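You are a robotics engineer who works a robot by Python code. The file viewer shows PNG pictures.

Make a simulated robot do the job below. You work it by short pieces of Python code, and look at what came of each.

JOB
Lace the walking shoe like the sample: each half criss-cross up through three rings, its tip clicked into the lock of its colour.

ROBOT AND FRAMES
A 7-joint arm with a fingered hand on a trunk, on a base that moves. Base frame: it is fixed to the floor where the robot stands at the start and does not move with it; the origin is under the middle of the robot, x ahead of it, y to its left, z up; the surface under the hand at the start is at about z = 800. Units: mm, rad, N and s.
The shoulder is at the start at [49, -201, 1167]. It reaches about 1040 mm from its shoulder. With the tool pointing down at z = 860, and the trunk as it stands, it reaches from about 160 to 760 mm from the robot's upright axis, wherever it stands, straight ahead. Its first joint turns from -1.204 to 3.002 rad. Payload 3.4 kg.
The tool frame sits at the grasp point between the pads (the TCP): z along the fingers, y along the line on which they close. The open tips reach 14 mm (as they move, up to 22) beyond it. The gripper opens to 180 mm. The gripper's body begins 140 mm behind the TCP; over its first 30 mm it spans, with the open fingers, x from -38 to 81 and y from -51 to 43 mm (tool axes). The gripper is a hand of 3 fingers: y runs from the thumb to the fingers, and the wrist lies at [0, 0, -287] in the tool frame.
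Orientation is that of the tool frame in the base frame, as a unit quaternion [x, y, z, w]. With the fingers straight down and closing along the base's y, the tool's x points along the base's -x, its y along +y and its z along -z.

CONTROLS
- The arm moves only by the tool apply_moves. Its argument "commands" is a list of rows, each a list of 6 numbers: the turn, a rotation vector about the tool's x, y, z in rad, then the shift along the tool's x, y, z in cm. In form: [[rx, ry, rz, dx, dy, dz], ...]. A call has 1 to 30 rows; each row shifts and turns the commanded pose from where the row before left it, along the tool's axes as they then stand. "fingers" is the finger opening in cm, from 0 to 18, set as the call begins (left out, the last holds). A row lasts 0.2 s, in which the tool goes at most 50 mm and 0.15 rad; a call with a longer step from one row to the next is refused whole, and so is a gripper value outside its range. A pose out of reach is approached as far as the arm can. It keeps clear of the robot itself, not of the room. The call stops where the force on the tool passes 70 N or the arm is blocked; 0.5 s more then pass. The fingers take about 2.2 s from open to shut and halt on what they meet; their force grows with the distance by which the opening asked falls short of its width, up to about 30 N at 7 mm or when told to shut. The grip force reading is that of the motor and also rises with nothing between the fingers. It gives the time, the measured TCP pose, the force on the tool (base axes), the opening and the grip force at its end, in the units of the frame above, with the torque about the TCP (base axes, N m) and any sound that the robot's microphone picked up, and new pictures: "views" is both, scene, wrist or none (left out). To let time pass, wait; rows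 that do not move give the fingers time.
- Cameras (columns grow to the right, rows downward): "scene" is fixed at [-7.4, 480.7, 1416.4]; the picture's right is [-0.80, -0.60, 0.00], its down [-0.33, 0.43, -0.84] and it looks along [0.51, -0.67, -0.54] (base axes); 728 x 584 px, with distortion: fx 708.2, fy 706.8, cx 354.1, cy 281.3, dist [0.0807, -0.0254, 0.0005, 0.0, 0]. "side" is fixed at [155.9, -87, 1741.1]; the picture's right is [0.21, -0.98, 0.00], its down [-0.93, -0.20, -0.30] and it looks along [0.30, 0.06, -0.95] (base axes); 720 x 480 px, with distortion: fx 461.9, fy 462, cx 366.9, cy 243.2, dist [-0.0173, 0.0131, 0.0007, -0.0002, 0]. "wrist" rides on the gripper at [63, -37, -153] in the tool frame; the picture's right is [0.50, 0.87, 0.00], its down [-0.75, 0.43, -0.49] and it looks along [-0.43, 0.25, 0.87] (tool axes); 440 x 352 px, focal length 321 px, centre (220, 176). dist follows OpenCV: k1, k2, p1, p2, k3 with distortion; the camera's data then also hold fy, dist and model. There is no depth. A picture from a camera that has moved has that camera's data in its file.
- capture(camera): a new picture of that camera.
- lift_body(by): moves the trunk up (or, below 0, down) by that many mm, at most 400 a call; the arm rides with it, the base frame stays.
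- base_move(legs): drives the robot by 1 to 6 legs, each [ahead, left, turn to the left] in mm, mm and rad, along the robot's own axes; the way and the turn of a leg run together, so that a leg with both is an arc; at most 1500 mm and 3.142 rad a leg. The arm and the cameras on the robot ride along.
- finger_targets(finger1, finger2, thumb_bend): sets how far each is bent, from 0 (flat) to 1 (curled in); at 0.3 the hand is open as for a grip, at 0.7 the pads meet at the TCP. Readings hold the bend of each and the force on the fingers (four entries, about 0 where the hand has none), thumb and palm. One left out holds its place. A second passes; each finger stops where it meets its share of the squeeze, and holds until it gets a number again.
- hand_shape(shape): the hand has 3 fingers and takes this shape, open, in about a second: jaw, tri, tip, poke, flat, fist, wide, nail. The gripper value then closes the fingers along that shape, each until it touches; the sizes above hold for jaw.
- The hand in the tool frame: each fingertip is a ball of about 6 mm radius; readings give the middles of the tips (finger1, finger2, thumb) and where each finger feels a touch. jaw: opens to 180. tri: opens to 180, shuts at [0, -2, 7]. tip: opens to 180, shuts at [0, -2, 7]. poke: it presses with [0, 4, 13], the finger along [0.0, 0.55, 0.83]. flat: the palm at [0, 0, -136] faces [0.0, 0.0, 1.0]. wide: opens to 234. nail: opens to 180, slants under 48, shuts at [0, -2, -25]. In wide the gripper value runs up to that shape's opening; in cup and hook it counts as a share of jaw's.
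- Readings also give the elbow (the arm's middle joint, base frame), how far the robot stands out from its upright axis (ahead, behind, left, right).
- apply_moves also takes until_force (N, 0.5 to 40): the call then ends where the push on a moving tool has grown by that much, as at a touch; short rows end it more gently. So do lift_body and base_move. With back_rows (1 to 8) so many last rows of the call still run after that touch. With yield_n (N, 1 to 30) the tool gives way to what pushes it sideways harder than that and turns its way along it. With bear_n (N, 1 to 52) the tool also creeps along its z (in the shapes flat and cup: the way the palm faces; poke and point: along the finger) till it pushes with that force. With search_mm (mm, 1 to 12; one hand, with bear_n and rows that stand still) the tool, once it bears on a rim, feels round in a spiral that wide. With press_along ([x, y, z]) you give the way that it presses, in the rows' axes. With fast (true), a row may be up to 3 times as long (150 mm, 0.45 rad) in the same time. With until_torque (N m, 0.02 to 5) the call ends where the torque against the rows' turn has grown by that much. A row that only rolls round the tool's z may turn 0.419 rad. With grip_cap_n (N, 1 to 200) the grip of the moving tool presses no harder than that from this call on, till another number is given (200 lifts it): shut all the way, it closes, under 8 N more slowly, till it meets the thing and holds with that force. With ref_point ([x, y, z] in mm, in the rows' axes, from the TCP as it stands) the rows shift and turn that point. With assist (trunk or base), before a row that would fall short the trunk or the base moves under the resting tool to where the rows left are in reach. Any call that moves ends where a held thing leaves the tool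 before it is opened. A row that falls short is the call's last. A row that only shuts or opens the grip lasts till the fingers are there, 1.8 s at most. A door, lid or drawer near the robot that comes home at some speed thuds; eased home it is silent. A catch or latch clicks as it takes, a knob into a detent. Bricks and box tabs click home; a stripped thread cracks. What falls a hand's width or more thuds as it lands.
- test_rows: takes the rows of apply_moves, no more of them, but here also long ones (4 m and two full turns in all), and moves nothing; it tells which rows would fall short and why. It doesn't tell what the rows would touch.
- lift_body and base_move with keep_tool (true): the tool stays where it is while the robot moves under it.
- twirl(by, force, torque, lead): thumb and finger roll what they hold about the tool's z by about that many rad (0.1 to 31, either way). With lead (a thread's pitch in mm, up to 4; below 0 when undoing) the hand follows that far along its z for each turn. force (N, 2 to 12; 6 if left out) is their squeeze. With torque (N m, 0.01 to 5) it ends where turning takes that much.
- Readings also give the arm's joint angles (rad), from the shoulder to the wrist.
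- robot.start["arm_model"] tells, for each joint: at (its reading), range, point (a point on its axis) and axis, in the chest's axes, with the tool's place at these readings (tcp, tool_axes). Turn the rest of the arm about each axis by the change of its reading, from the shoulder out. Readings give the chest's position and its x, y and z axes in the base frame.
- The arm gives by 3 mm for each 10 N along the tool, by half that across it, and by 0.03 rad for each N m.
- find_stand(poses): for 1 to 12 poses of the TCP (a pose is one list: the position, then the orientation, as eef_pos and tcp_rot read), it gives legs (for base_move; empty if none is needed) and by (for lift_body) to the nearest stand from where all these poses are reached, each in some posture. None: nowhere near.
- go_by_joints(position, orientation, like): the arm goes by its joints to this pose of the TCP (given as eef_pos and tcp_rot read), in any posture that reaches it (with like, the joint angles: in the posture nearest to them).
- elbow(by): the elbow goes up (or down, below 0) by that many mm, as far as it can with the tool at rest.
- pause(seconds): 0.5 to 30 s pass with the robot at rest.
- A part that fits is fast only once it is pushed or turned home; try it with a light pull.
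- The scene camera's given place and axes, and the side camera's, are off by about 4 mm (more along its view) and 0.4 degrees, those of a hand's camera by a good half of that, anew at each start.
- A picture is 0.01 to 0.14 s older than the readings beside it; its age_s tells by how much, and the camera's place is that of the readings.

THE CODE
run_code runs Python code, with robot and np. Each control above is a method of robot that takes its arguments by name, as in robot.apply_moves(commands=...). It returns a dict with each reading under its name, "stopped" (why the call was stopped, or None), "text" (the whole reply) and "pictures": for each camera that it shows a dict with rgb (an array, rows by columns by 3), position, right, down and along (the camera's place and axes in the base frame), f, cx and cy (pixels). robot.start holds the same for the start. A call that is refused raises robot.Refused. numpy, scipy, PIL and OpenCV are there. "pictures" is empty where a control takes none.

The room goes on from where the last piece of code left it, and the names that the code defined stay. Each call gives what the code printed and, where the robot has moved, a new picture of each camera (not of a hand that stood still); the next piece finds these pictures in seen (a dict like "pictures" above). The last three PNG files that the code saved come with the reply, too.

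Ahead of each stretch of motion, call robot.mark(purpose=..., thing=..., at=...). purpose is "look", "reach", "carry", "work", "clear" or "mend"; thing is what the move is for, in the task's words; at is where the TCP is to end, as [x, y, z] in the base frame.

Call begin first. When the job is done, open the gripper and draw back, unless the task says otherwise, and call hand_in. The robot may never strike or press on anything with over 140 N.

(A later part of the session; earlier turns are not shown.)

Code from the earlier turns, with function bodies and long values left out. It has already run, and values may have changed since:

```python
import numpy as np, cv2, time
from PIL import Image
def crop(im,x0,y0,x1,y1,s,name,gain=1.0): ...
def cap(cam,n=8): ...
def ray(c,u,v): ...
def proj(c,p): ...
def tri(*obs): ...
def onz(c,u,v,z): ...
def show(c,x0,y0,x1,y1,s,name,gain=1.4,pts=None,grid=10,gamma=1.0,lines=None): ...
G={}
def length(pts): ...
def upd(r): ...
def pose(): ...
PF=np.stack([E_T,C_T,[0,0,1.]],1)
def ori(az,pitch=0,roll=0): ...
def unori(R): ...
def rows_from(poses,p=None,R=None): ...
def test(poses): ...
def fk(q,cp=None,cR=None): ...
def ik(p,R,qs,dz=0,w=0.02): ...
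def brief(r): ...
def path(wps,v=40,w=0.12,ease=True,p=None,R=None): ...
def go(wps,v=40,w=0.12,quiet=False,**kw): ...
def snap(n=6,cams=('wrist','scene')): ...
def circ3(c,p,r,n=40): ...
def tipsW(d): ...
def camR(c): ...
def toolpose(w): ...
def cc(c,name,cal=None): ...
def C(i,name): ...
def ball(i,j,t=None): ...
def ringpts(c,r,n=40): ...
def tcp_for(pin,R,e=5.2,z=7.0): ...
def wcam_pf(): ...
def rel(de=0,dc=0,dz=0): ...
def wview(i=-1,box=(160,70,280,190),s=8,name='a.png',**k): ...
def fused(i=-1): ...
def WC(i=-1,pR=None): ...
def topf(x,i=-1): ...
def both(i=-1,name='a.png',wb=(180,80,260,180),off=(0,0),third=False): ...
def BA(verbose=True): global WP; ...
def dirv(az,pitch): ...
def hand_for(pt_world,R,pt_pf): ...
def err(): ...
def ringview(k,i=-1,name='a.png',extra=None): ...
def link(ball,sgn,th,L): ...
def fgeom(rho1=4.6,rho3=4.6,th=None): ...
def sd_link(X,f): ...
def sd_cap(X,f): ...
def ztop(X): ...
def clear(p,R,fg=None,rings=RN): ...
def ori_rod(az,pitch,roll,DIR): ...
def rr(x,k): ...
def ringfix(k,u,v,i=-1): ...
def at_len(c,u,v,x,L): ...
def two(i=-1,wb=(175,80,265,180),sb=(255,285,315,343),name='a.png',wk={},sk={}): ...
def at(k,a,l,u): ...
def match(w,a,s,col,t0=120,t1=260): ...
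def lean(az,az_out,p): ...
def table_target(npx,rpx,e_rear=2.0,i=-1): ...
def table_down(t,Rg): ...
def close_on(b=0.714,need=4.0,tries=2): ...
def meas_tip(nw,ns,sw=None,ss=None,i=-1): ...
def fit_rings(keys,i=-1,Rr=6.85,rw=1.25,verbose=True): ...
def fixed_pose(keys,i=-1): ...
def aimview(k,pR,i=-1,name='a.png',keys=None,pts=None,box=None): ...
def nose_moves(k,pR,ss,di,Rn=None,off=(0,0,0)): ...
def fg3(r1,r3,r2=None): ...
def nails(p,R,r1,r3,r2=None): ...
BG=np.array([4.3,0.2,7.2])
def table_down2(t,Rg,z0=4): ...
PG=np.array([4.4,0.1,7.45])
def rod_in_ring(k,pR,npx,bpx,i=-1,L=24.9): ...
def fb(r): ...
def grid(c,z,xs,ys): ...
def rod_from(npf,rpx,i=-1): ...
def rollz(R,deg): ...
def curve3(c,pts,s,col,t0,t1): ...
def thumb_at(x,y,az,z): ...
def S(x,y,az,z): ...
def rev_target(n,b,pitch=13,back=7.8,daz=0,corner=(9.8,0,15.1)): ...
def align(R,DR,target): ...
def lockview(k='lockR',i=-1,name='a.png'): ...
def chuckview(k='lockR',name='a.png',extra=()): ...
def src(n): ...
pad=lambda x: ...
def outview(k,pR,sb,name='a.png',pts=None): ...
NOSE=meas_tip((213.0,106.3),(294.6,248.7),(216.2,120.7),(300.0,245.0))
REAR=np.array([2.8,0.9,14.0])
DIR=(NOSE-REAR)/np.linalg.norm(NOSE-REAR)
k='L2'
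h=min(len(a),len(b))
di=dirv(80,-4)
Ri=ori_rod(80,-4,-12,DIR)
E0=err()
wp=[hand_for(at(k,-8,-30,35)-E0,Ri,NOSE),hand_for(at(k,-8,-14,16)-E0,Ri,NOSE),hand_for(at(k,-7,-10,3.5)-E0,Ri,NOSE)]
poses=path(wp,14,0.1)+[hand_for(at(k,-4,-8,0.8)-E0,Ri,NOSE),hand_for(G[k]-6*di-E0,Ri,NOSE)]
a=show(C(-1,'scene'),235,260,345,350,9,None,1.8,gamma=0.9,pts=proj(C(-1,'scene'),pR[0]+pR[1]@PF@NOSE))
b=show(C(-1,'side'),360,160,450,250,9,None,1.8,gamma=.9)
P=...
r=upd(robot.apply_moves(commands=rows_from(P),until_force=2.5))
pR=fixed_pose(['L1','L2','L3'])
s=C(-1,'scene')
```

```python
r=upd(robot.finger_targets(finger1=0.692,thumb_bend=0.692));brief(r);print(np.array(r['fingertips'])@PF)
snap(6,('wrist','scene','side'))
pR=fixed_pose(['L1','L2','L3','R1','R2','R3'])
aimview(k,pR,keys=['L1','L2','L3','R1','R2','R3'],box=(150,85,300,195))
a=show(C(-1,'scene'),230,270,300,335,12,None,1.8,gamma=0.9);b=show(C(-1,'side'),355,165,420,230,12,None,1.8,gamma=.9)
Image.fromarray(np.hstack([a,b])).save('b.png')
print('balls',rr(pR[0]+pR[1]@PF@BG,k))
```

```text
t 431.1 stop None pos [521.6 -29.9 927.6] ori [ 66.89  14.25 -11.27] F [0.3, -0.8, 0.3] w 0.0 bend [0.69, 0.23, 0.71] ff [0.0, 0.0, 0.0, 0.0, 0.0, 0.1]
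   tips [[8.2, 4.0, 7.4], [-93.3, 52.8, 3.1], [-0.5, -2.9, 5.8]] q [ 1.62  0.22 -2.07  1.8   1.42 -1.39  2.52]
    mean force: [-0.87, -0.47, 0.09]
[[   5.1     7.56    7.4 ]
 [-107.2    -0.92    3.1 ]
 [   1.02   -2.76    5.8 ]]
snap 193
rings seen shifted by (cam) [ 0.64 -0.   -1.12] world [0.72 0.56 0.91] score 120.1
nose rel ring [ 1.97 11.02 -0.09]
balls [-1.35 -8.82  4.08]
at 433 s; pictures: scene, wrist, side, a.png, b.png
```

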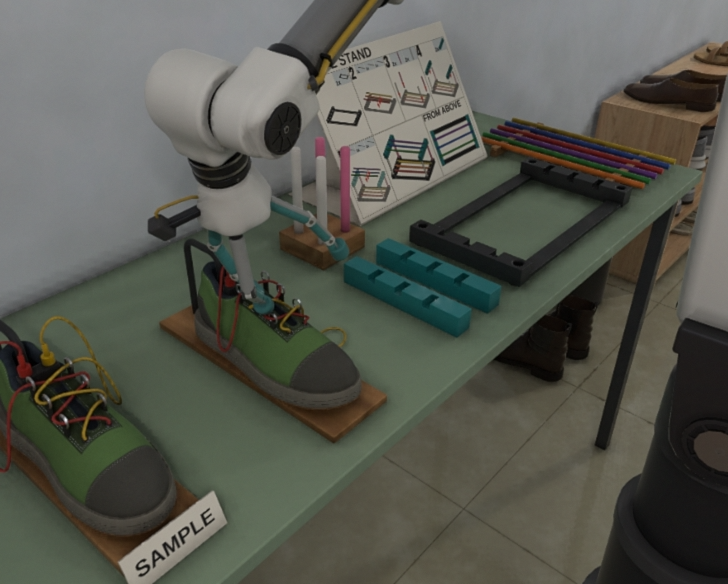

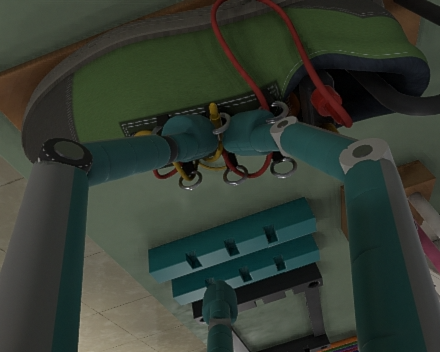

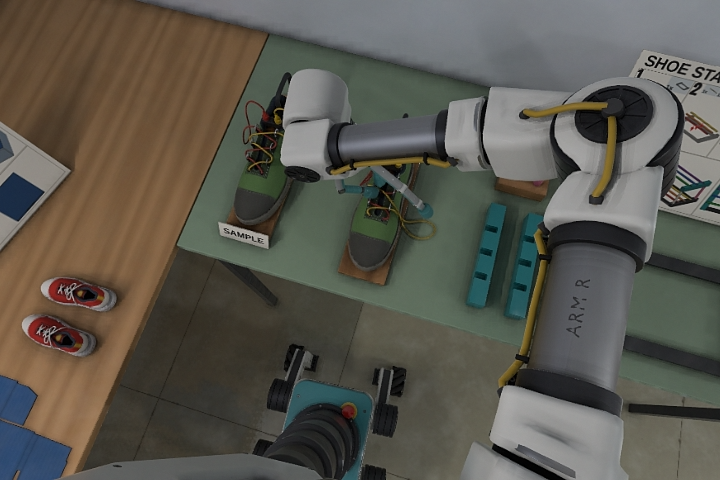

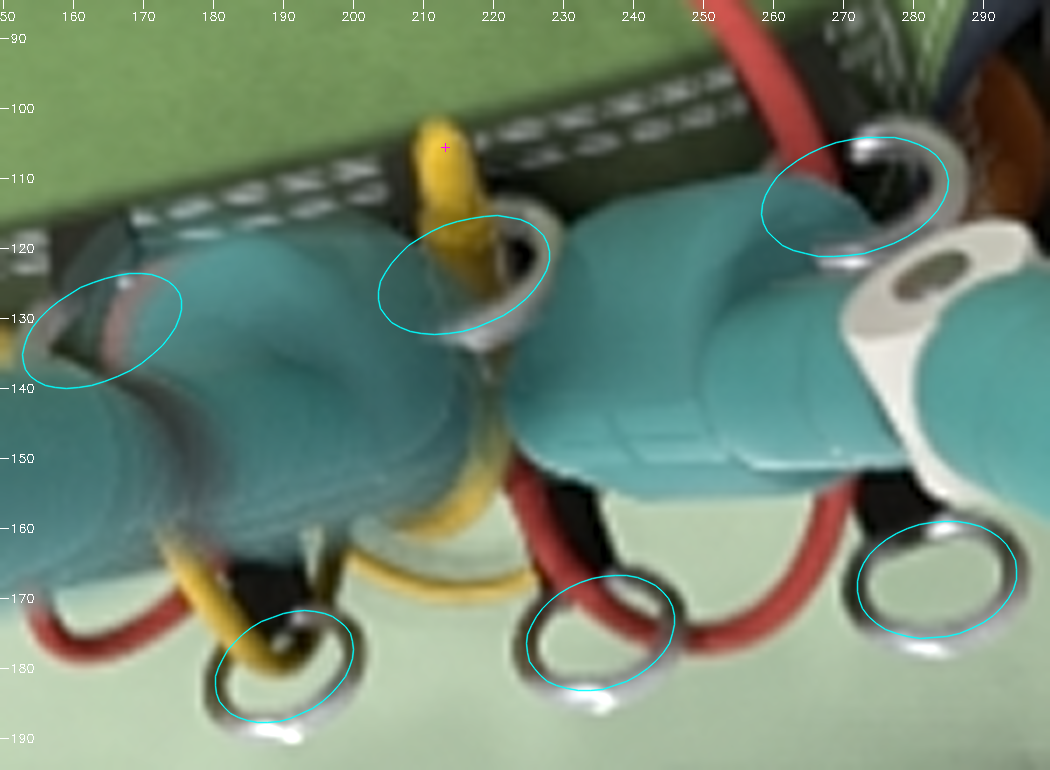

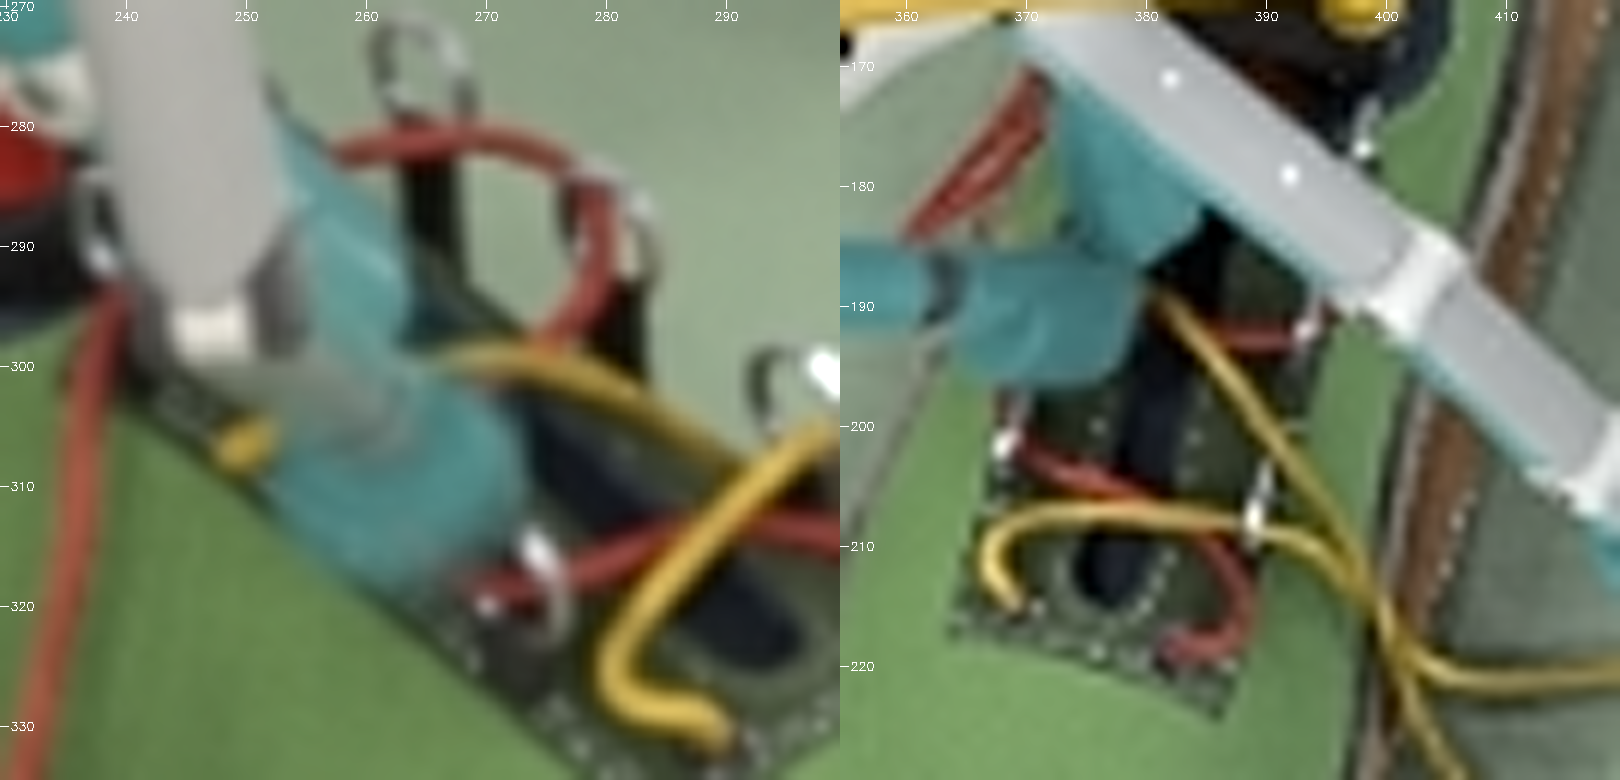

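```python
snap(8,('wrist','scene','side'))
pR=fixed_pose(['L1','L2','L3','R1','R2','R3'])
aimview(k,pR,keys=['L1','L2','L3','R1','R2','R3'],box=(170,90,270,190))
a=show(C(-1,'scene'),230,270,300,335,12,None,1.8,gamma=0.9,grid=5);b=show(C(-1,'side'),355,165,420,230,12,None,1.8,gamma=.9,grid=5)
Image.fromarray(np.hstack([a,b])).save('b.png')
print('balls',rr(pR[0]+pR[1]@PF@BG,k))
```

```text
snap 194
rings seen shifted by (cam) [ 1.12  0.02 -1.45] world [1.19 0.61 1.25] score 133.0
nose rel ring [ 1.21 11.26 -0.72]
balls [-2.1  -8.58  3.45]
at 433 s; pictures: a.png, b.png
```

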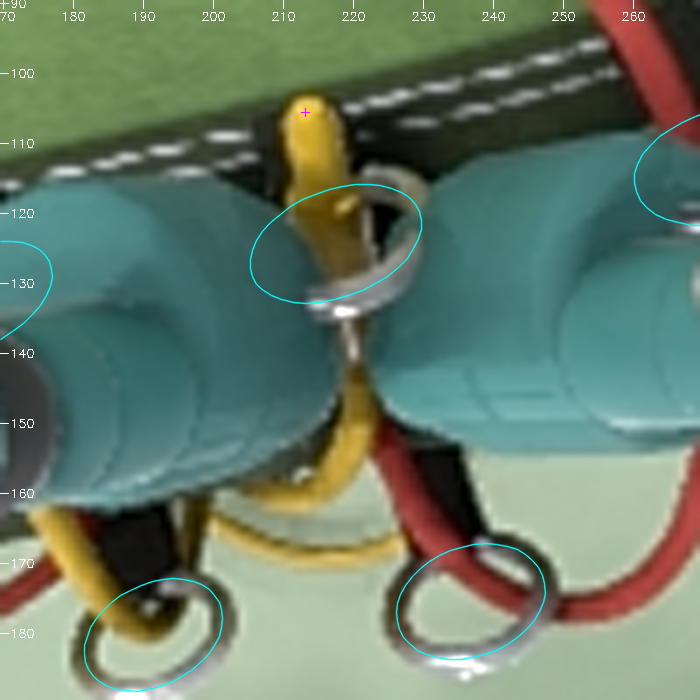

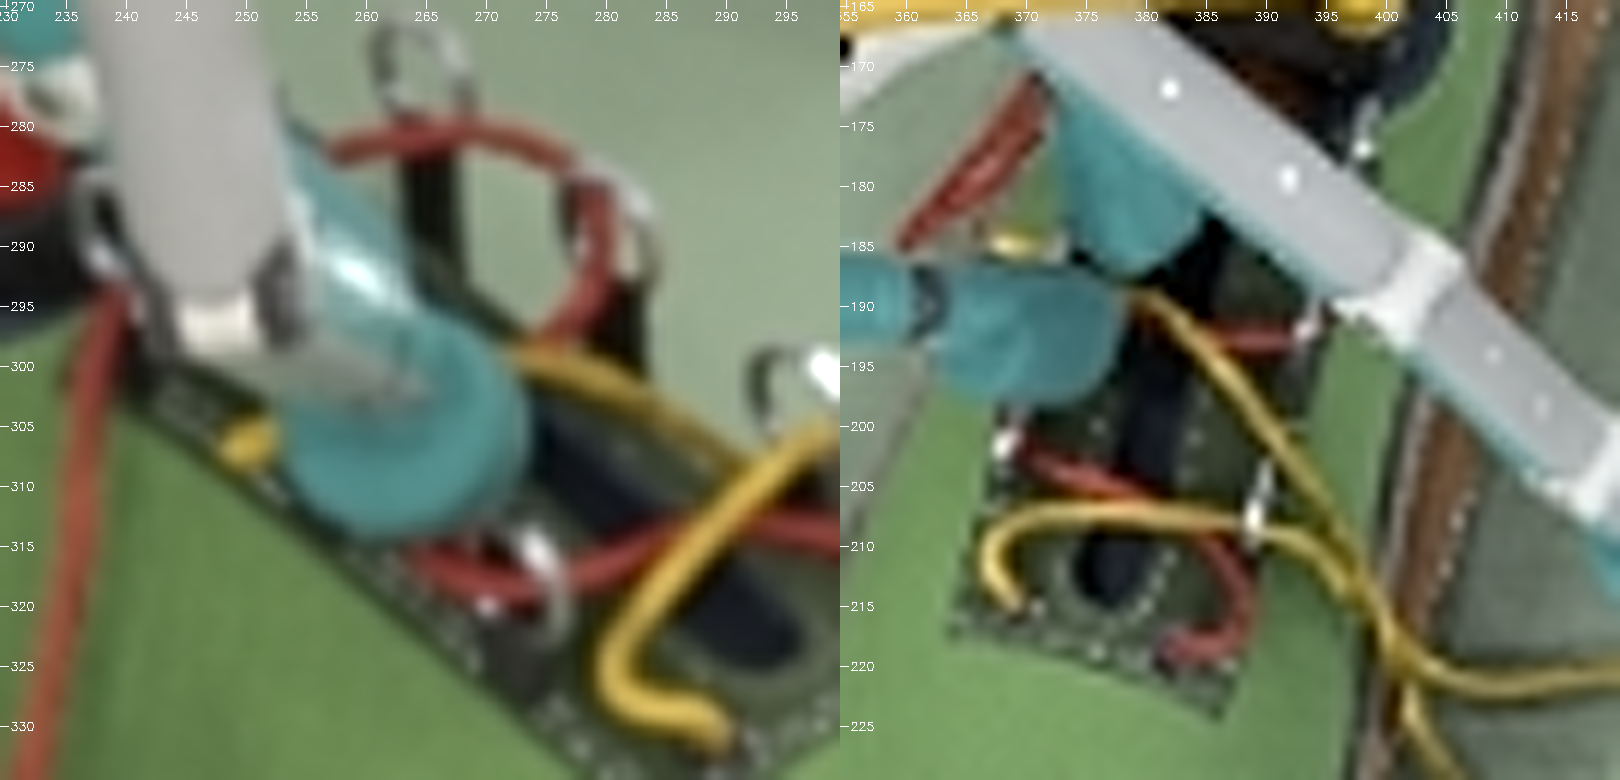

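```python
w=WC(-1,pR);s=C(-1,'scene');sd=C(-1,'side')
n,e=tri((w,213.6,103.2),(s,248.3,307.6),(sd,366.6,184.4));print('nose',rr(n,k),e)
for y in at_len(w,220,142,n,24.7): print('rear',rr(y,k),proj(sd,y))
n2,b2,d2=rod_in_ring(k,pR,(213.6,103.2),(220,142))
for uv in ((380,189.3),(382,190.8),(384,193),(386,195.5),(388,198),(391,202)):
    print(uv,[np.round(rr(onz(sd,*uv,G[k][2]+u_),k)[:2],1).tolist()+np.round(proj(w,onz(sd,*uv,G[k][2]+u_))).tolist() for u_ in (-3,-6,-9)])
print(ztop(np.array([at(k,a_,l_,0) for a_,l_ in ((-3,-17),(4,-17),(-10,-17),(6,-8),(-9,-8),(-4,-21))]))-G[k][2])
```

```text
nose [ 1.5  12.36 -1.35] [0.4, 0.8, 0.7]
rear [ -2.08 -12.03   0.2 ] [378.41 189.15]
rear [-1.22  6.09 22.39] [369.65 181.46]
n [ 1.84 10.87 -3.3 ] b [ -2.16 -13.66  -1.81] az 76.72692515015957 down 3.4417593653907947 cost 5.4077214078278344e-21
(380, 189.3) [[-0.1, -14.8, 223.0, 141.0], [1.2, -14.5, 224.0, 137.0], [2.5, -14.2, 225.0, 133.0]]
(382, 190.8) [[-2.1, -19.4, 222.0, 148.0], [-0.8, -19.1, 223.0, 144.0], [0.6, -18.8, 224.0, 139.0]]
(384, 193) [[-5.5, -24.3, 219.0, 156.0], [-4.2, -24.1, 220.0, 151.0], [-2.9, -23.8, 221.0, 147.0]]
(386, 195.5) [[-9.4, -29.5, 216.0, 164.0], [-8.2, -29.3, 217.0, 160.0], [-6.9, -29.0, 218.0, 156.0]]
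(388, 198) [[-13.4, -34.6, 212.0, 171.0], [-12.1, -34.4, 213.0, 167.0], [-10.9, -34.2, 214.0, 163.0]]
(391, 202) [[-19.8, -42.4, 206.0, 183.0], [-18.6, -42.2, 207.0, 179.0], [-17.3, -42.0, 208.0, 175.0]]
[-10.15  -8.56 -12.08 -10.53 -14.16 -10.19]
at 433 s; pictures: none, as the robot has not moved
```

```python
E0=pR[0]-pose()[0]
W=[((-2.3,-12.5,4.6),70,11,-12),((-2.6,-16.3,4.0),73,6.5,-12),((-2.8,-17.8,1.6),75,2,-13),((-2.7,-17.2,-0.6),76,-1.5,-13)]
W2=[((-2.3,-14.8,-1.0),77,-3,-13),((-1.9,-12.6,-1.2),78,-4,-13),((-1.5,-10.9,-1.2),79,-4,-13),((-1.2,-9.6,-1.2),80,-4,-13),((-1.0,-8.7,-1.2),80,-4,-13),((-0.9,-8.0,-1.2),80,-4,-13)]
wp=[hand_for(at(k,*o)-E0,ori(a_,pi_,ro),BG) for o,a_,pi_,ro in W+W2]
for p_,R_ in wp: print([v[0] for v in clear(p_+E0,R_,fg=fg3(8.6,8.6,107),rings=['L1','L2','L3','R2']).values()],nails(p_+E0,R_,8.6,8.6))
robot.mark(purpose='work',thing='yellow tip through the second left ring',at=[float(x) for x in wp[-1][0]])
r=upd(robot.apply_moves(commands=rows_from(wp),until_force=1.7));brief(r)
snap(6,('wrist','scene','side'))
pR=fixed_pose(['L1','L2','L3','R1','R2','R3'])
aimview(k,pR,keys=['L1','L2','L3','R1','R2','R3'],box=(150,75,290,215))
a=show(C(-1,'scene'),230,270,300,335,12,None,1.8,gamma=0.9,grid=5);b=show(C(-1,'side'),355,165,420,230,12,None,1.8,gamma=.9,grid=5)
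Image.fromarray(np.hstack([a,b])).save('b.png')
print('balls',rr(pR[0]+pR[1]@PF@BG,k))
```

```text
[8.8, 2.8, 7.1, 20.4, 8.7] [array([7. , 7.7]), array([8.6, 7.9])]
[9.7, 6.5, 10.0, 16.8, 7.8] [array([5.9, 6.7]), array([7.2, 6.6])]
[8.7, 8.1, 11.3, 15.5, 5.6] [array([3.8, 4.2]), array([4.2, 4.2])]
[7.3, 7.6, 10.8, 16.1, 3.5] [array([2. , 1.6]), array([1.8, 2.5])]
[6.2, 5.6, 9.0, 18.6, 3.2] [array([2.3, 1. ]), array([1.4, 2.9])]
[5.4, 3.7, 7.5, 20.8, 3.2] [array([2.9, 0.8]), array([1.3, 3.5])]
[5.0, 2.2, 6.1, 22.6, 3.5] [array([3.6, 1. ]), array([1.5, 4.2])]
[4.8, 1.1, 5.1, 24.0, 3.7] [array([4.2, 1.2]), array([1.7, 4.7])]
[4.7, 0.2, 4.6, 24.9, 4.0] [array([4.6, 1.3]), array([1.9, 5.1])]
[4.6, -0.4, 4.2, 25.6, 4.1] [array([4.9, 1.5]), array([2.1, 5.5])]
t 435.2 stop stopped in row 6: the force on the tool changed by as much as was asked; the commanded pose now lies on the row's line, as far along as the tool got pos [519.8 -39.3 923.5] ori [ 75.89  -1.29 -13.14] F [-0.2, -0.2, -0.6] w 0.0 bend [0.69, 0.23, 0.69] ff [0.0, 0.0, 0.0, 0.0, 0.1, 0.1]
   tips [[8.2, 2.9, 6.9], [-93.3, 52.8, 3.1], [-0.2, -9.0, 8.4]] q [ 1.61  0.46 -2.12  2.05  1.08 -1.15  2.52]
    joints allow a turn about the tool's z of: [1.92, -5.76] | stopped in row 6: the force on the tool changed by as much as was asked; the commanded pose now lies on the row's line, as far along as the tool got
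snap 195
rings seen shifted by (cam) [-0.02 -0.02 -0.24] world [-0.03  0.14  0.2 ] score 151.0
nose rel ring [-1.43  4.41  1.88]
balls [ -1.66 -16.1    0.7 ]
at 435 s; pictures: scene, wrist, side, a.png, b.png
```

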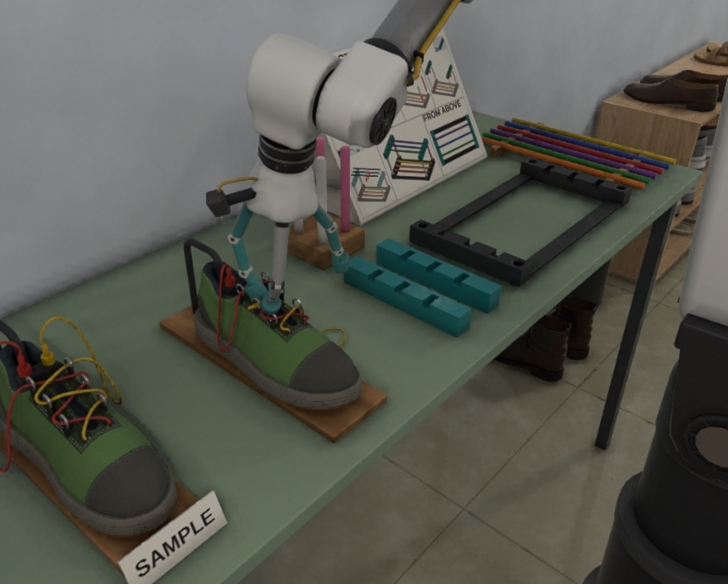

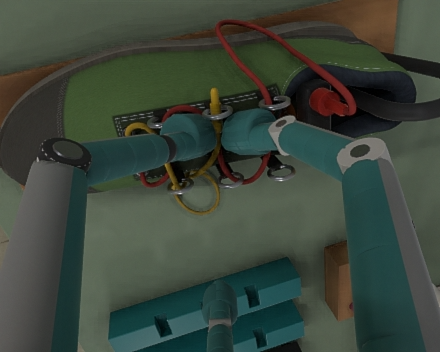

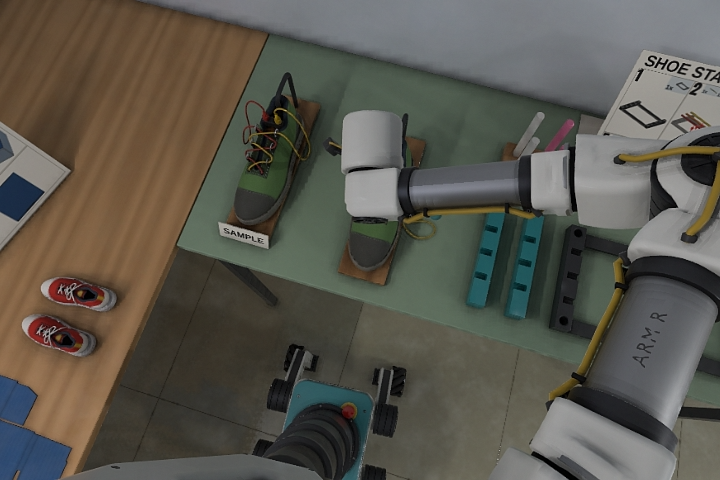

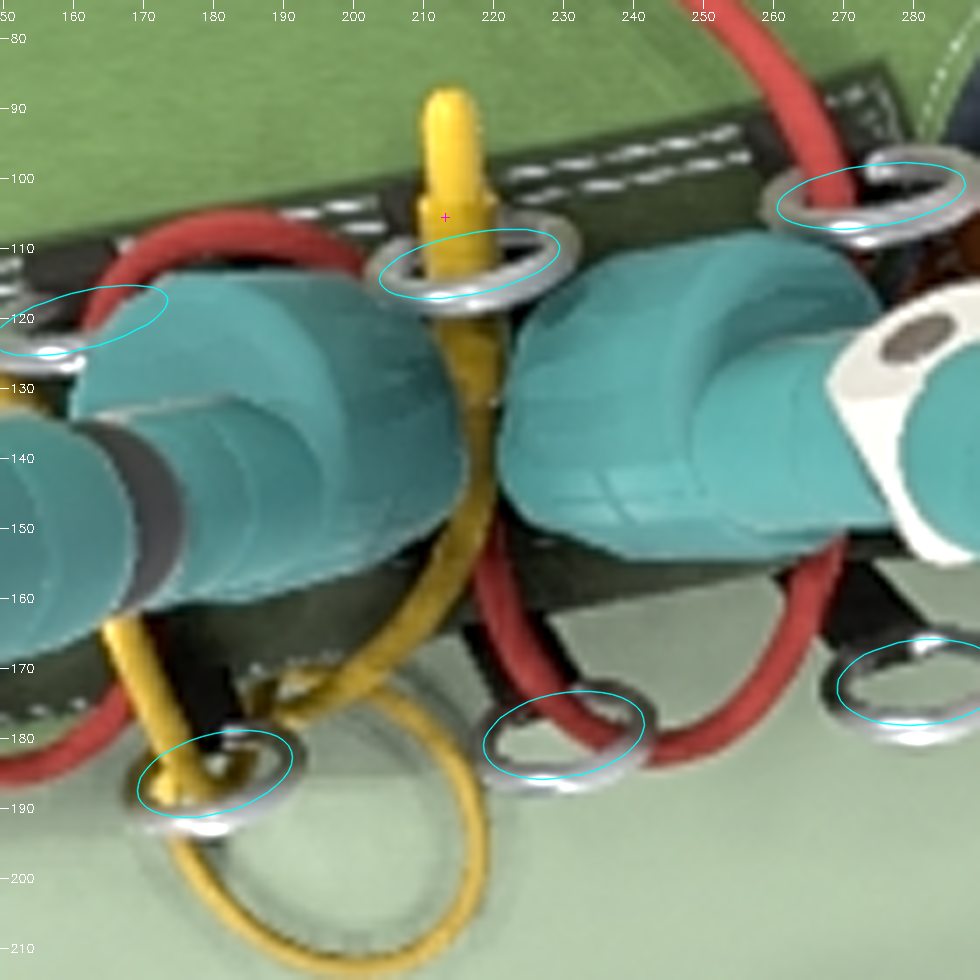

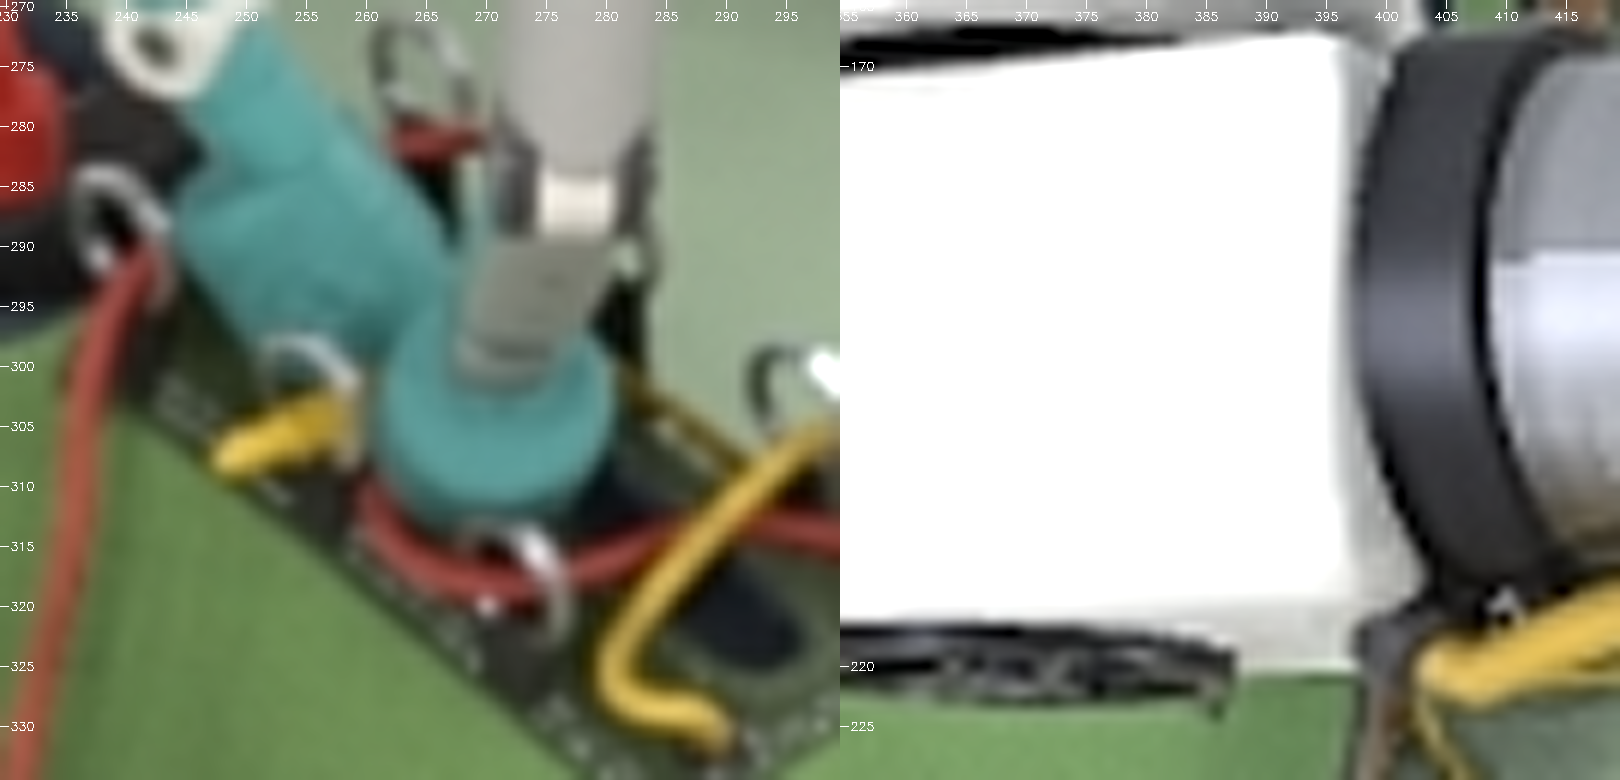

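```python
E0=pR[0]-pose()[0]
W2=[((-1.9,-14.0,0.2),77,-3,-13),((-1.7,-12.2,-0.2),78,-4,-13),((-1.4,-10.7,-0.5),79,-4,-13),((-1.2,-9.5,-0.6),80,-4,-13),((-1.0,-8.6,-0.7),80,-4,-13),((-0.9,-7.9,-0.7),80,-4,-13)]
wp=[hand_for(at(k,*o)-E0,ori(a_,pi_,ro),BG) for o,a_,pi_,ro in W2]
r=upd(robot.apply_moves(commands=rows_from(wp),until_force=2.0));brief(r)
snap(6,('wrist','scene'))
pR=fixed_pose(['L1','L2','L3','R1','R2','R3'])
outview(k,pR,(235,285,275,325))
print('balls',rr(pR[0]+pR[1]@PF@BG,k))
```

```text
t 437.2 stop None pos [521.  -31.8 921.6] ori [ 80.    -3.7  -13.28] F [-0.4, 0.2, 1.2] w 0.0 bend [0.7, 0.23, 0.68] ff [1.5, 0.0, 0.0, 0.1, 1.1, 0.0]
   tips [[5.5, 5.0, 6.7], [-93.3, 52.8, 3.1], [-0.7, -8.1, 6.3]] q [ 1.59  0.49 -2.12  2.06  1.04 -1.1   2.46]
    touch: [[3.1, 7.0, 12.8], -, [4.8, -8.8, 6.9]] | joints allow a turn about the tool's z of: [2.094, -5.585]
snap 196
rings seen shifted by (cam) [ 0.14  0.57 -1.28] world [-0.17  0.08  1.4 ] score 90.7
balls [-0.98 -7.93 -1.49]
at 438 s; pictures: scene, wrist, side, a.png
```

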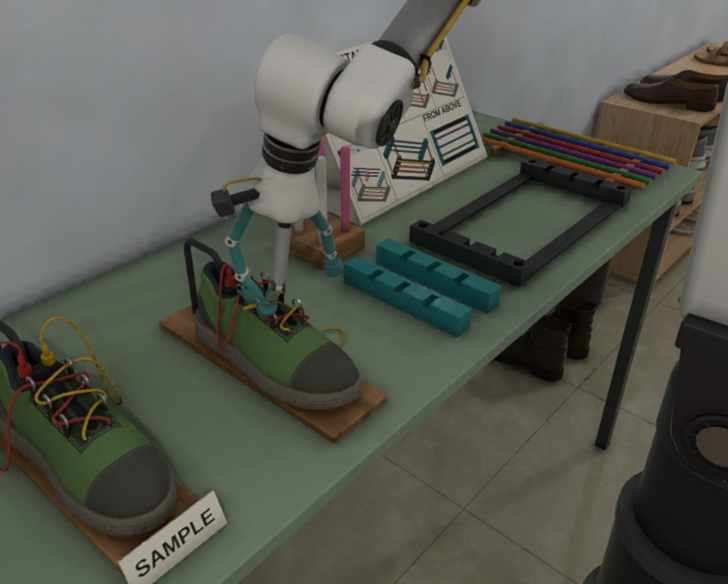

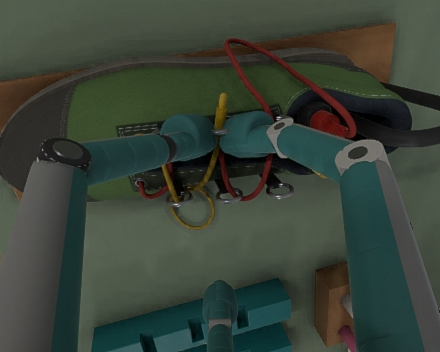

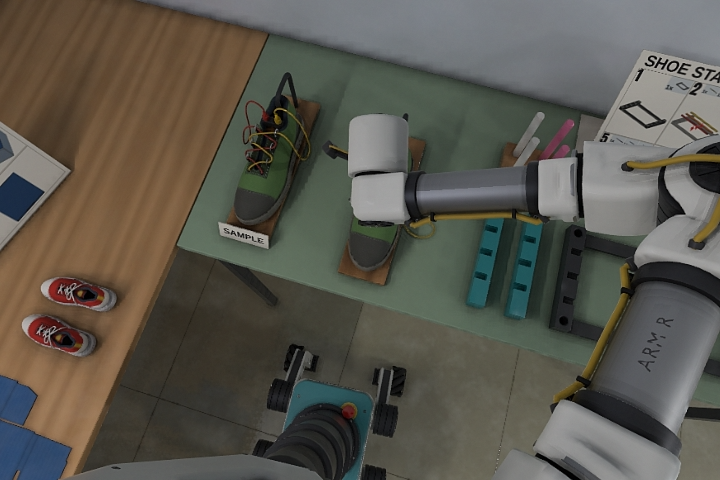

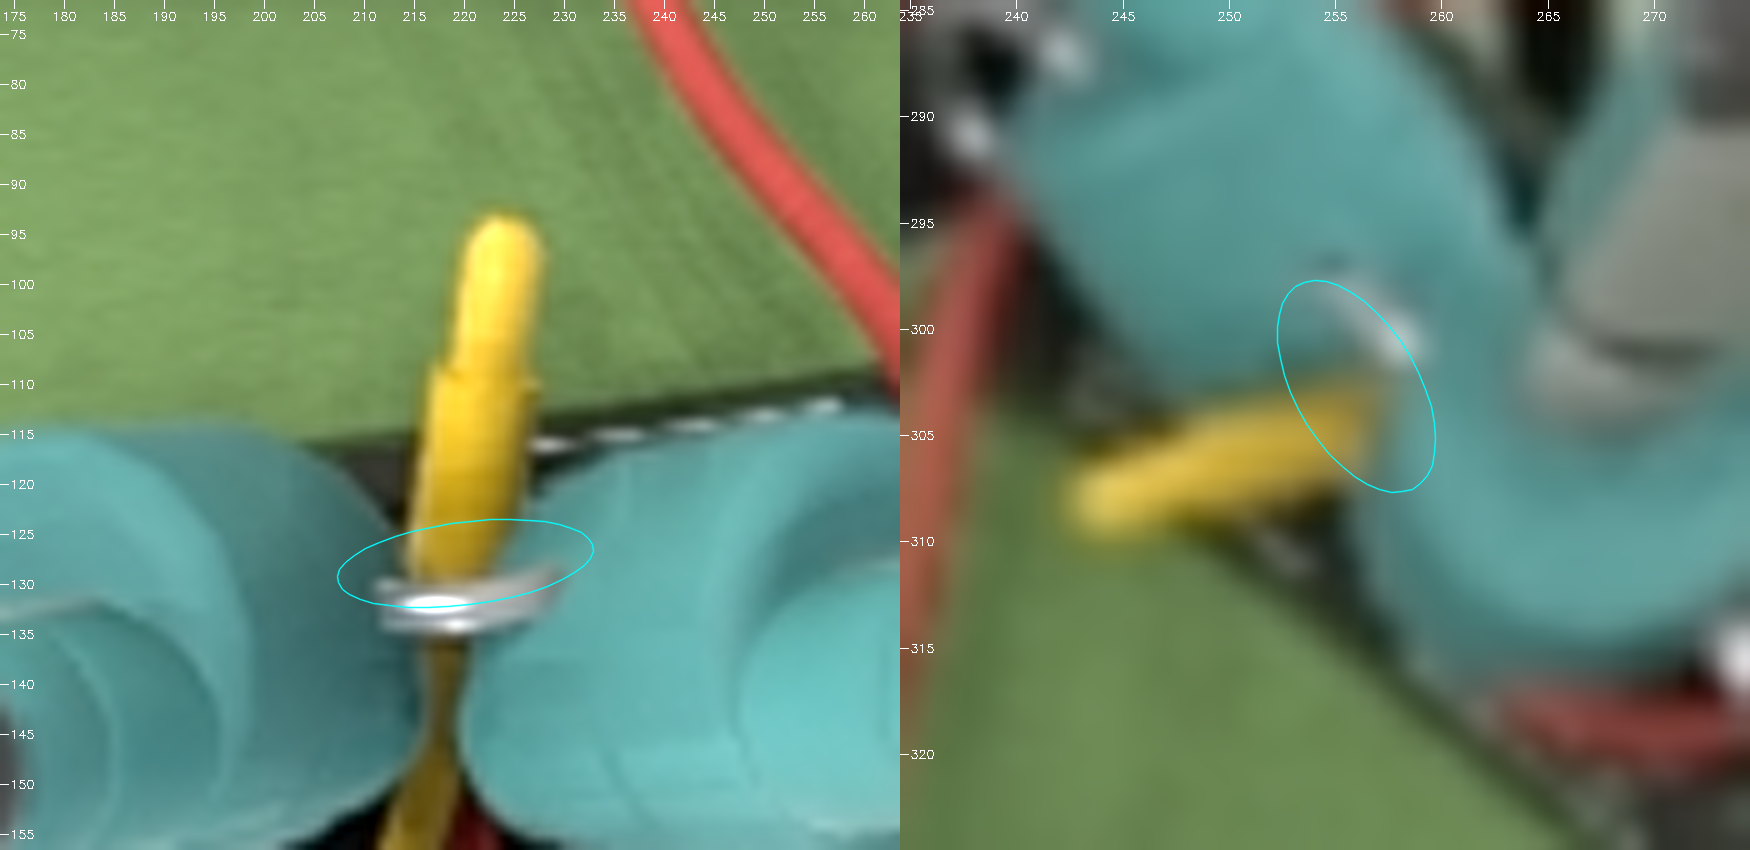

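```python
w=WC(-1,pR);s=C(-1,'scene')
n,e=tri((w,224.2,93.0),(s,242.3,308.3));print('nose',rr(n,k),e)
E0=pR[0]-pose()[0];Rq=pose()[1];Rh=ori(73,3,-12)
robot.mark(purpose='reach',thing='yellow tip outside the second left ring',at=[float(x) for x in hand_for(at(k,3.5,13,-2),Rh,BG)[0]])
r=upd(robot.finger_targets(finger1=0.678,thumb_bend=0.678));brief(r)
first=[hand_for(at(k,-1.2,-10.8,0.6)-E0,Rq,BG),hand_for(at(k,-1.4,-12.0,5)-E0,Rq,BG)]
wp=[hand_for(at(k,-1.4,-11.5,17)-E0,Rq,BG),hand_for(at(k,0.5,0,21)-E0,Rh,BG),hand_for(at(k,1.5,12,15)-E0,Rh,BG)]
poses=first+path(wp,9,0.08,p=first[-1][0],R=Rq)
print([[v[0] for v in clear(p_+E0,R_,fg=fg3(12,12,107),rings=['L1','L2','L3']).values()][:3] for p_,R_ in poses])
r=upd(robot.apply_moves(commands=rows_from(poses),grip_cap_n=3));brief(r)
snap(8,('wrist','scene'))
pR=fixed_pose(['R1','R2','R3','L1','L2','L3'])
outview(k,pR,(235,285,275,325))
```

```text
nose [ 4.91 17.67 -1.49] [0.4, 0.4]
t 439.3 stop None pos [521.4 -31.8 921.5] ori [ 80.01  -3.79 -13.21] F [-0.3, -1.8, 0.5] w 5.9 bend [0.68, 0.23, 0.67] ff [0.8, 0.1, 0.1, 0.1, 0.9, 0.0]
   tips [[10.8, 6.3, 7.3], [-93.3, 52.8, 3.1], [0.2, -12.3, 7.6]] q [ 1.59  0.49 -2.12  2.06  1.04 -1.1   2.46]
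    mean force: [-0.23, -0.85, 0.46] | touch: [[11.0, 4.9, 9.8], -, [4.4, -11.2, 7.0]]
[[4.4, 1.7, 4.6], [8.2, 3.0, 7.5], [11.6, 3.9, 9.6], [17.5, 7.1, 12.6], [18.5, 6.0, 10.7], [20.8, 7.6, 10.3], [20.4, 8.5, 9.2], [21.3, 10.7, 10.3]]
t 440.4 stop stopped in row 3: the held thing left the tool; the commanded pose is now the measured one pos [521.5 -35.2 923.8] ori [ 80.01  -3.79 -13.21] F [-0.1, -0.5, -0.2] w 7.2 bend [0.67, 0.23, 0.67] ff [0.0, 0.0, 0.1, 0.0, 0.0, 0.0]
   tips [[11.0, 5.8, 7.1], [-93.3, 52.8, 3.1], [0.2, -12.3, 7.6]] q [ 1.59  0.5  -2.12  2.06  1.04 -1.1   2.45]
    joints allow a turn about the tool's z of: [2.094, -5.585] | stopped in row 3: the held thing left the tool; the commanded pose is now the measured one
snap 197
rings seen shifted by (cam) [ 0.76  0.3  -1.02] world [0.52 0.07 1.2 ] score 101.4
at 440 s; pictures: scene, wrist, side, a.png
```

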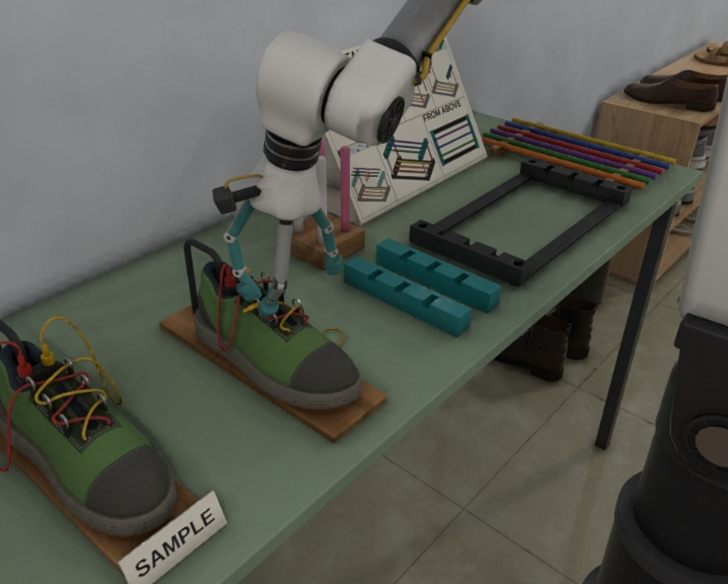

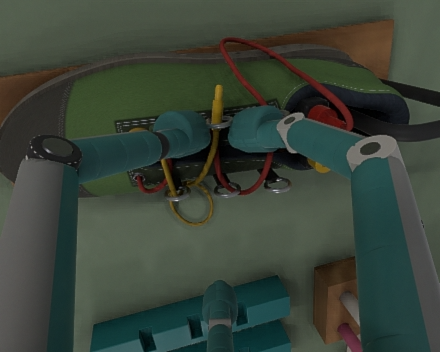

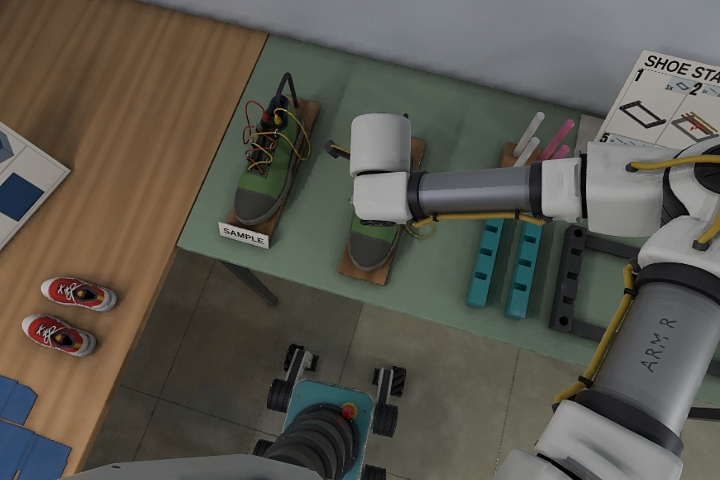

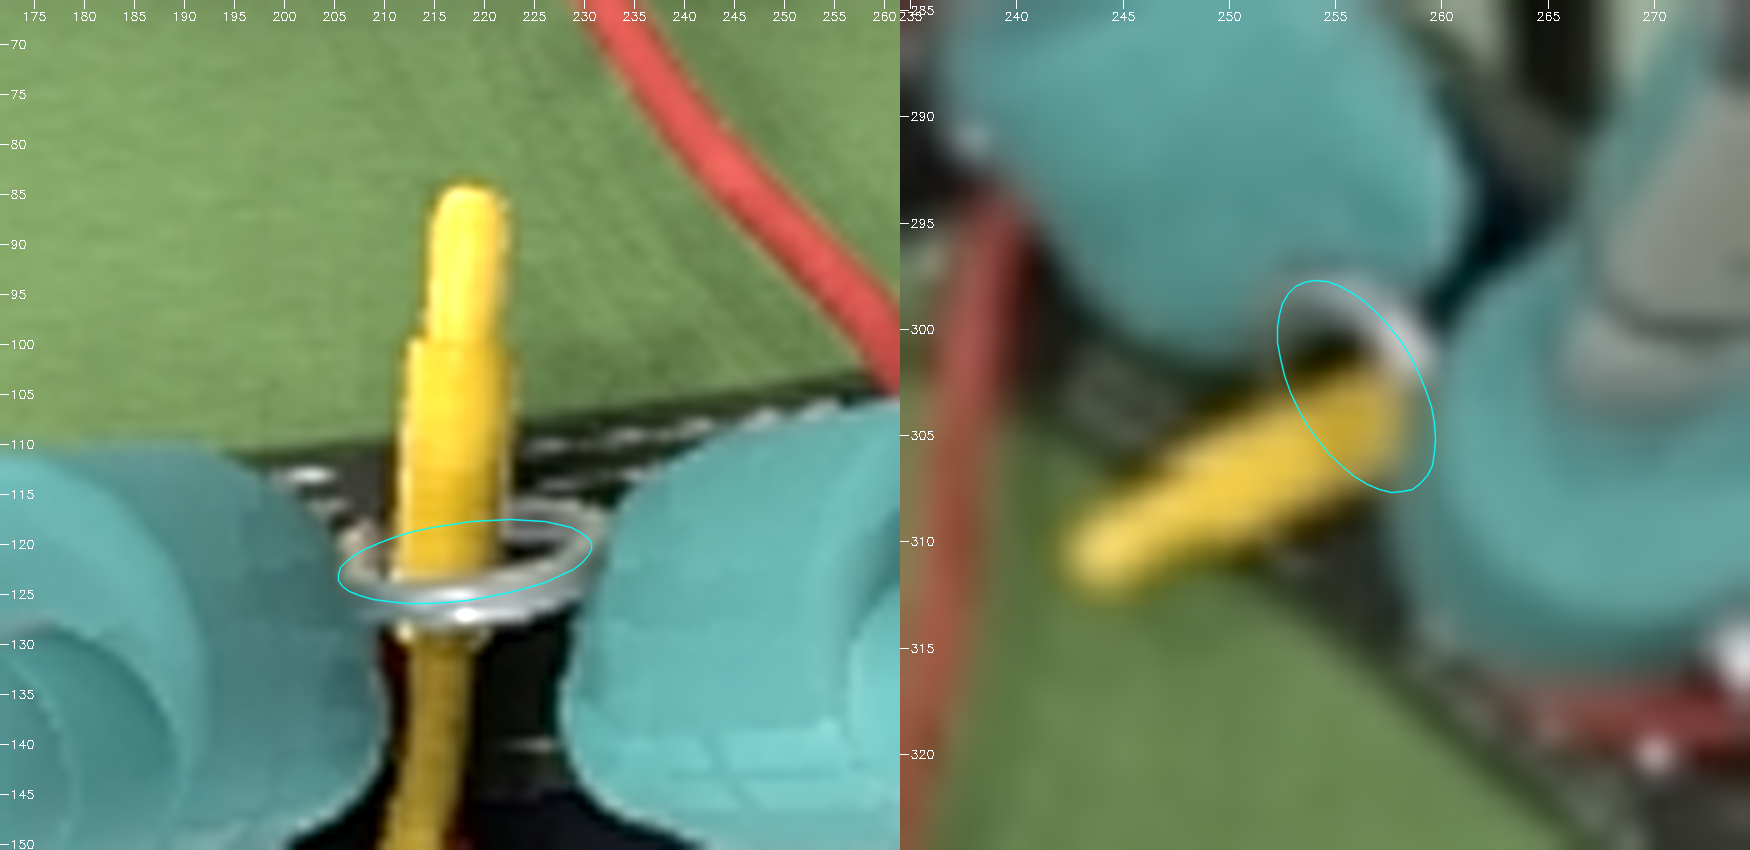

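```python
w=WC(-1,pR);s=C(-1,'scene')
n,e=tri((w,218.8,84.1),(s,242.6,311.2));print('nose',rr(n,k),e)
n2,b2,d2=rod_in_ring(k,pR,(218.8,84.1),(215.6,130))
n=(n+n2)/2;dr=(n-b2)/np.linalg.norm(n-b2);azr=np.degrees(np.arctan2(dr[1],dr[0]))%360;pit=-np.degrees(np.arcsin(dr[2]));print(azr,pit)
gp=n-5.0*dr;print('grip',rr(gp,k))
E0=pR[0]-pose()[0];Rq=pose()[1];Rh=ori(azr,3,-12)
tg=hand_for(gp-E0,Rh,PG)
wp=[hand_for(at(k,-1.4,-11.8,8)-E0,Rq,BG),hand_for(at(k,-1.4,-11.0,17)-E0,Rq,BG),hand_for(at(k,0.5,0,20.5)-E0,Rh,BG),(tg[0]+Rh@PF@np.array([0,0,-16.]),Rh)]
poses=path(wp,9,0.08)+[(tg[0]+Rh@PF@np.array([0,0,-z]),Rh) for z in (10,5,1.8,0)]
print([[v[0] for v in clear(p_+E0,R_,fg=fg3(12,12,107),rings=['L1','L2','L3']).values()] for p_,R_ in poses])
print('finger2',[np.round(rr(p_+R_@PF@np.array([-107,0,3.]),'R2')) for p_,R_ in poses[-1:]])
r=upd(robot.apply_moves(commands=rows_from(poses),grip_cap_n=3));brief(r)
snap(8,('wrist','scene'))
pR=fixed_pose(['R1','R2','R3','L1','L2','L3'])
outview(k,pR,(225,285,275,330),pts=np.array([n,gp,pR[0]+pR[1]@PF@PG]))
print('grip pt in pinch frame',(gp-pR[0])@pR[1]@PF,'nose',(n-pR[0])@pR[1]@PF, 'by fused pose',topf(gp))
```

```text
nose [ 4.05 18.48 -5.08] [0.2, 0.2]
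n [  4.97  17.28 -10.17] b [-1.85 -4.48 -0.17] az 68.58191577780404 down 23.68610291801359 cost 6.097894797358421e-27
70.11299257876857 17.78278650594987
grip [ 3.21 13.3  -6.1 ]
[[8.3, 2.3, 7.1, 10.1], [14.6, 5.3, 11.2, 18.0], [17.5, 6.3, 11.8, 22.4], [18.4, 5.7, 10.6, 24.0], [20.0, 6.7, 10.1, 25.8], [19.1, 6.9, 8.5, 24.8], [19.1, 7.9, 9.6, 23.4], [20.0, 9.3, 11.4, 23.1], [17.8, 7.2, 9.5, 17.8], [16.7, 6.5, 8.4, 13.4], [16.3, 6.4, 8.0, 10.7], [16.3, 6.5, 7.9, 9.1]]
finger2 [array([-29., -52.,   4.])]
t 443.1 stop None pos [527.1 -10.1 916.6] ori [ 69.94   3.02 -12.13] F [0.2, 0.2, 0.1] w 7.3 bend [0.67, 0.23, 0.67] ff [0.1, 0.0, 0.0, 0.0, 0.1, 0.1]
   tips [[11.0, 5.8, 7.1], [-93.3, 52.8, 3.1], [0.2, -12.3, 7.6]] q [ 1.59  0.32 -2.08  1.92  1.22 -1.24  2.58]
    joints allow a turn about the tool's z of: [0.524, -5.585]
snap 198
rings seen shifted by (cam) [0.17 0.24 0.53] world [ 0.06 -0.54 -0.27] score 214.0
grip pt in pinch frame [4.17 0.69 8.2 ] nose [9.   0.41 9.45] by fused pose [4.64 0.52 7.86]
at 443 s; pictures: scene, wrist, side, a.png
```

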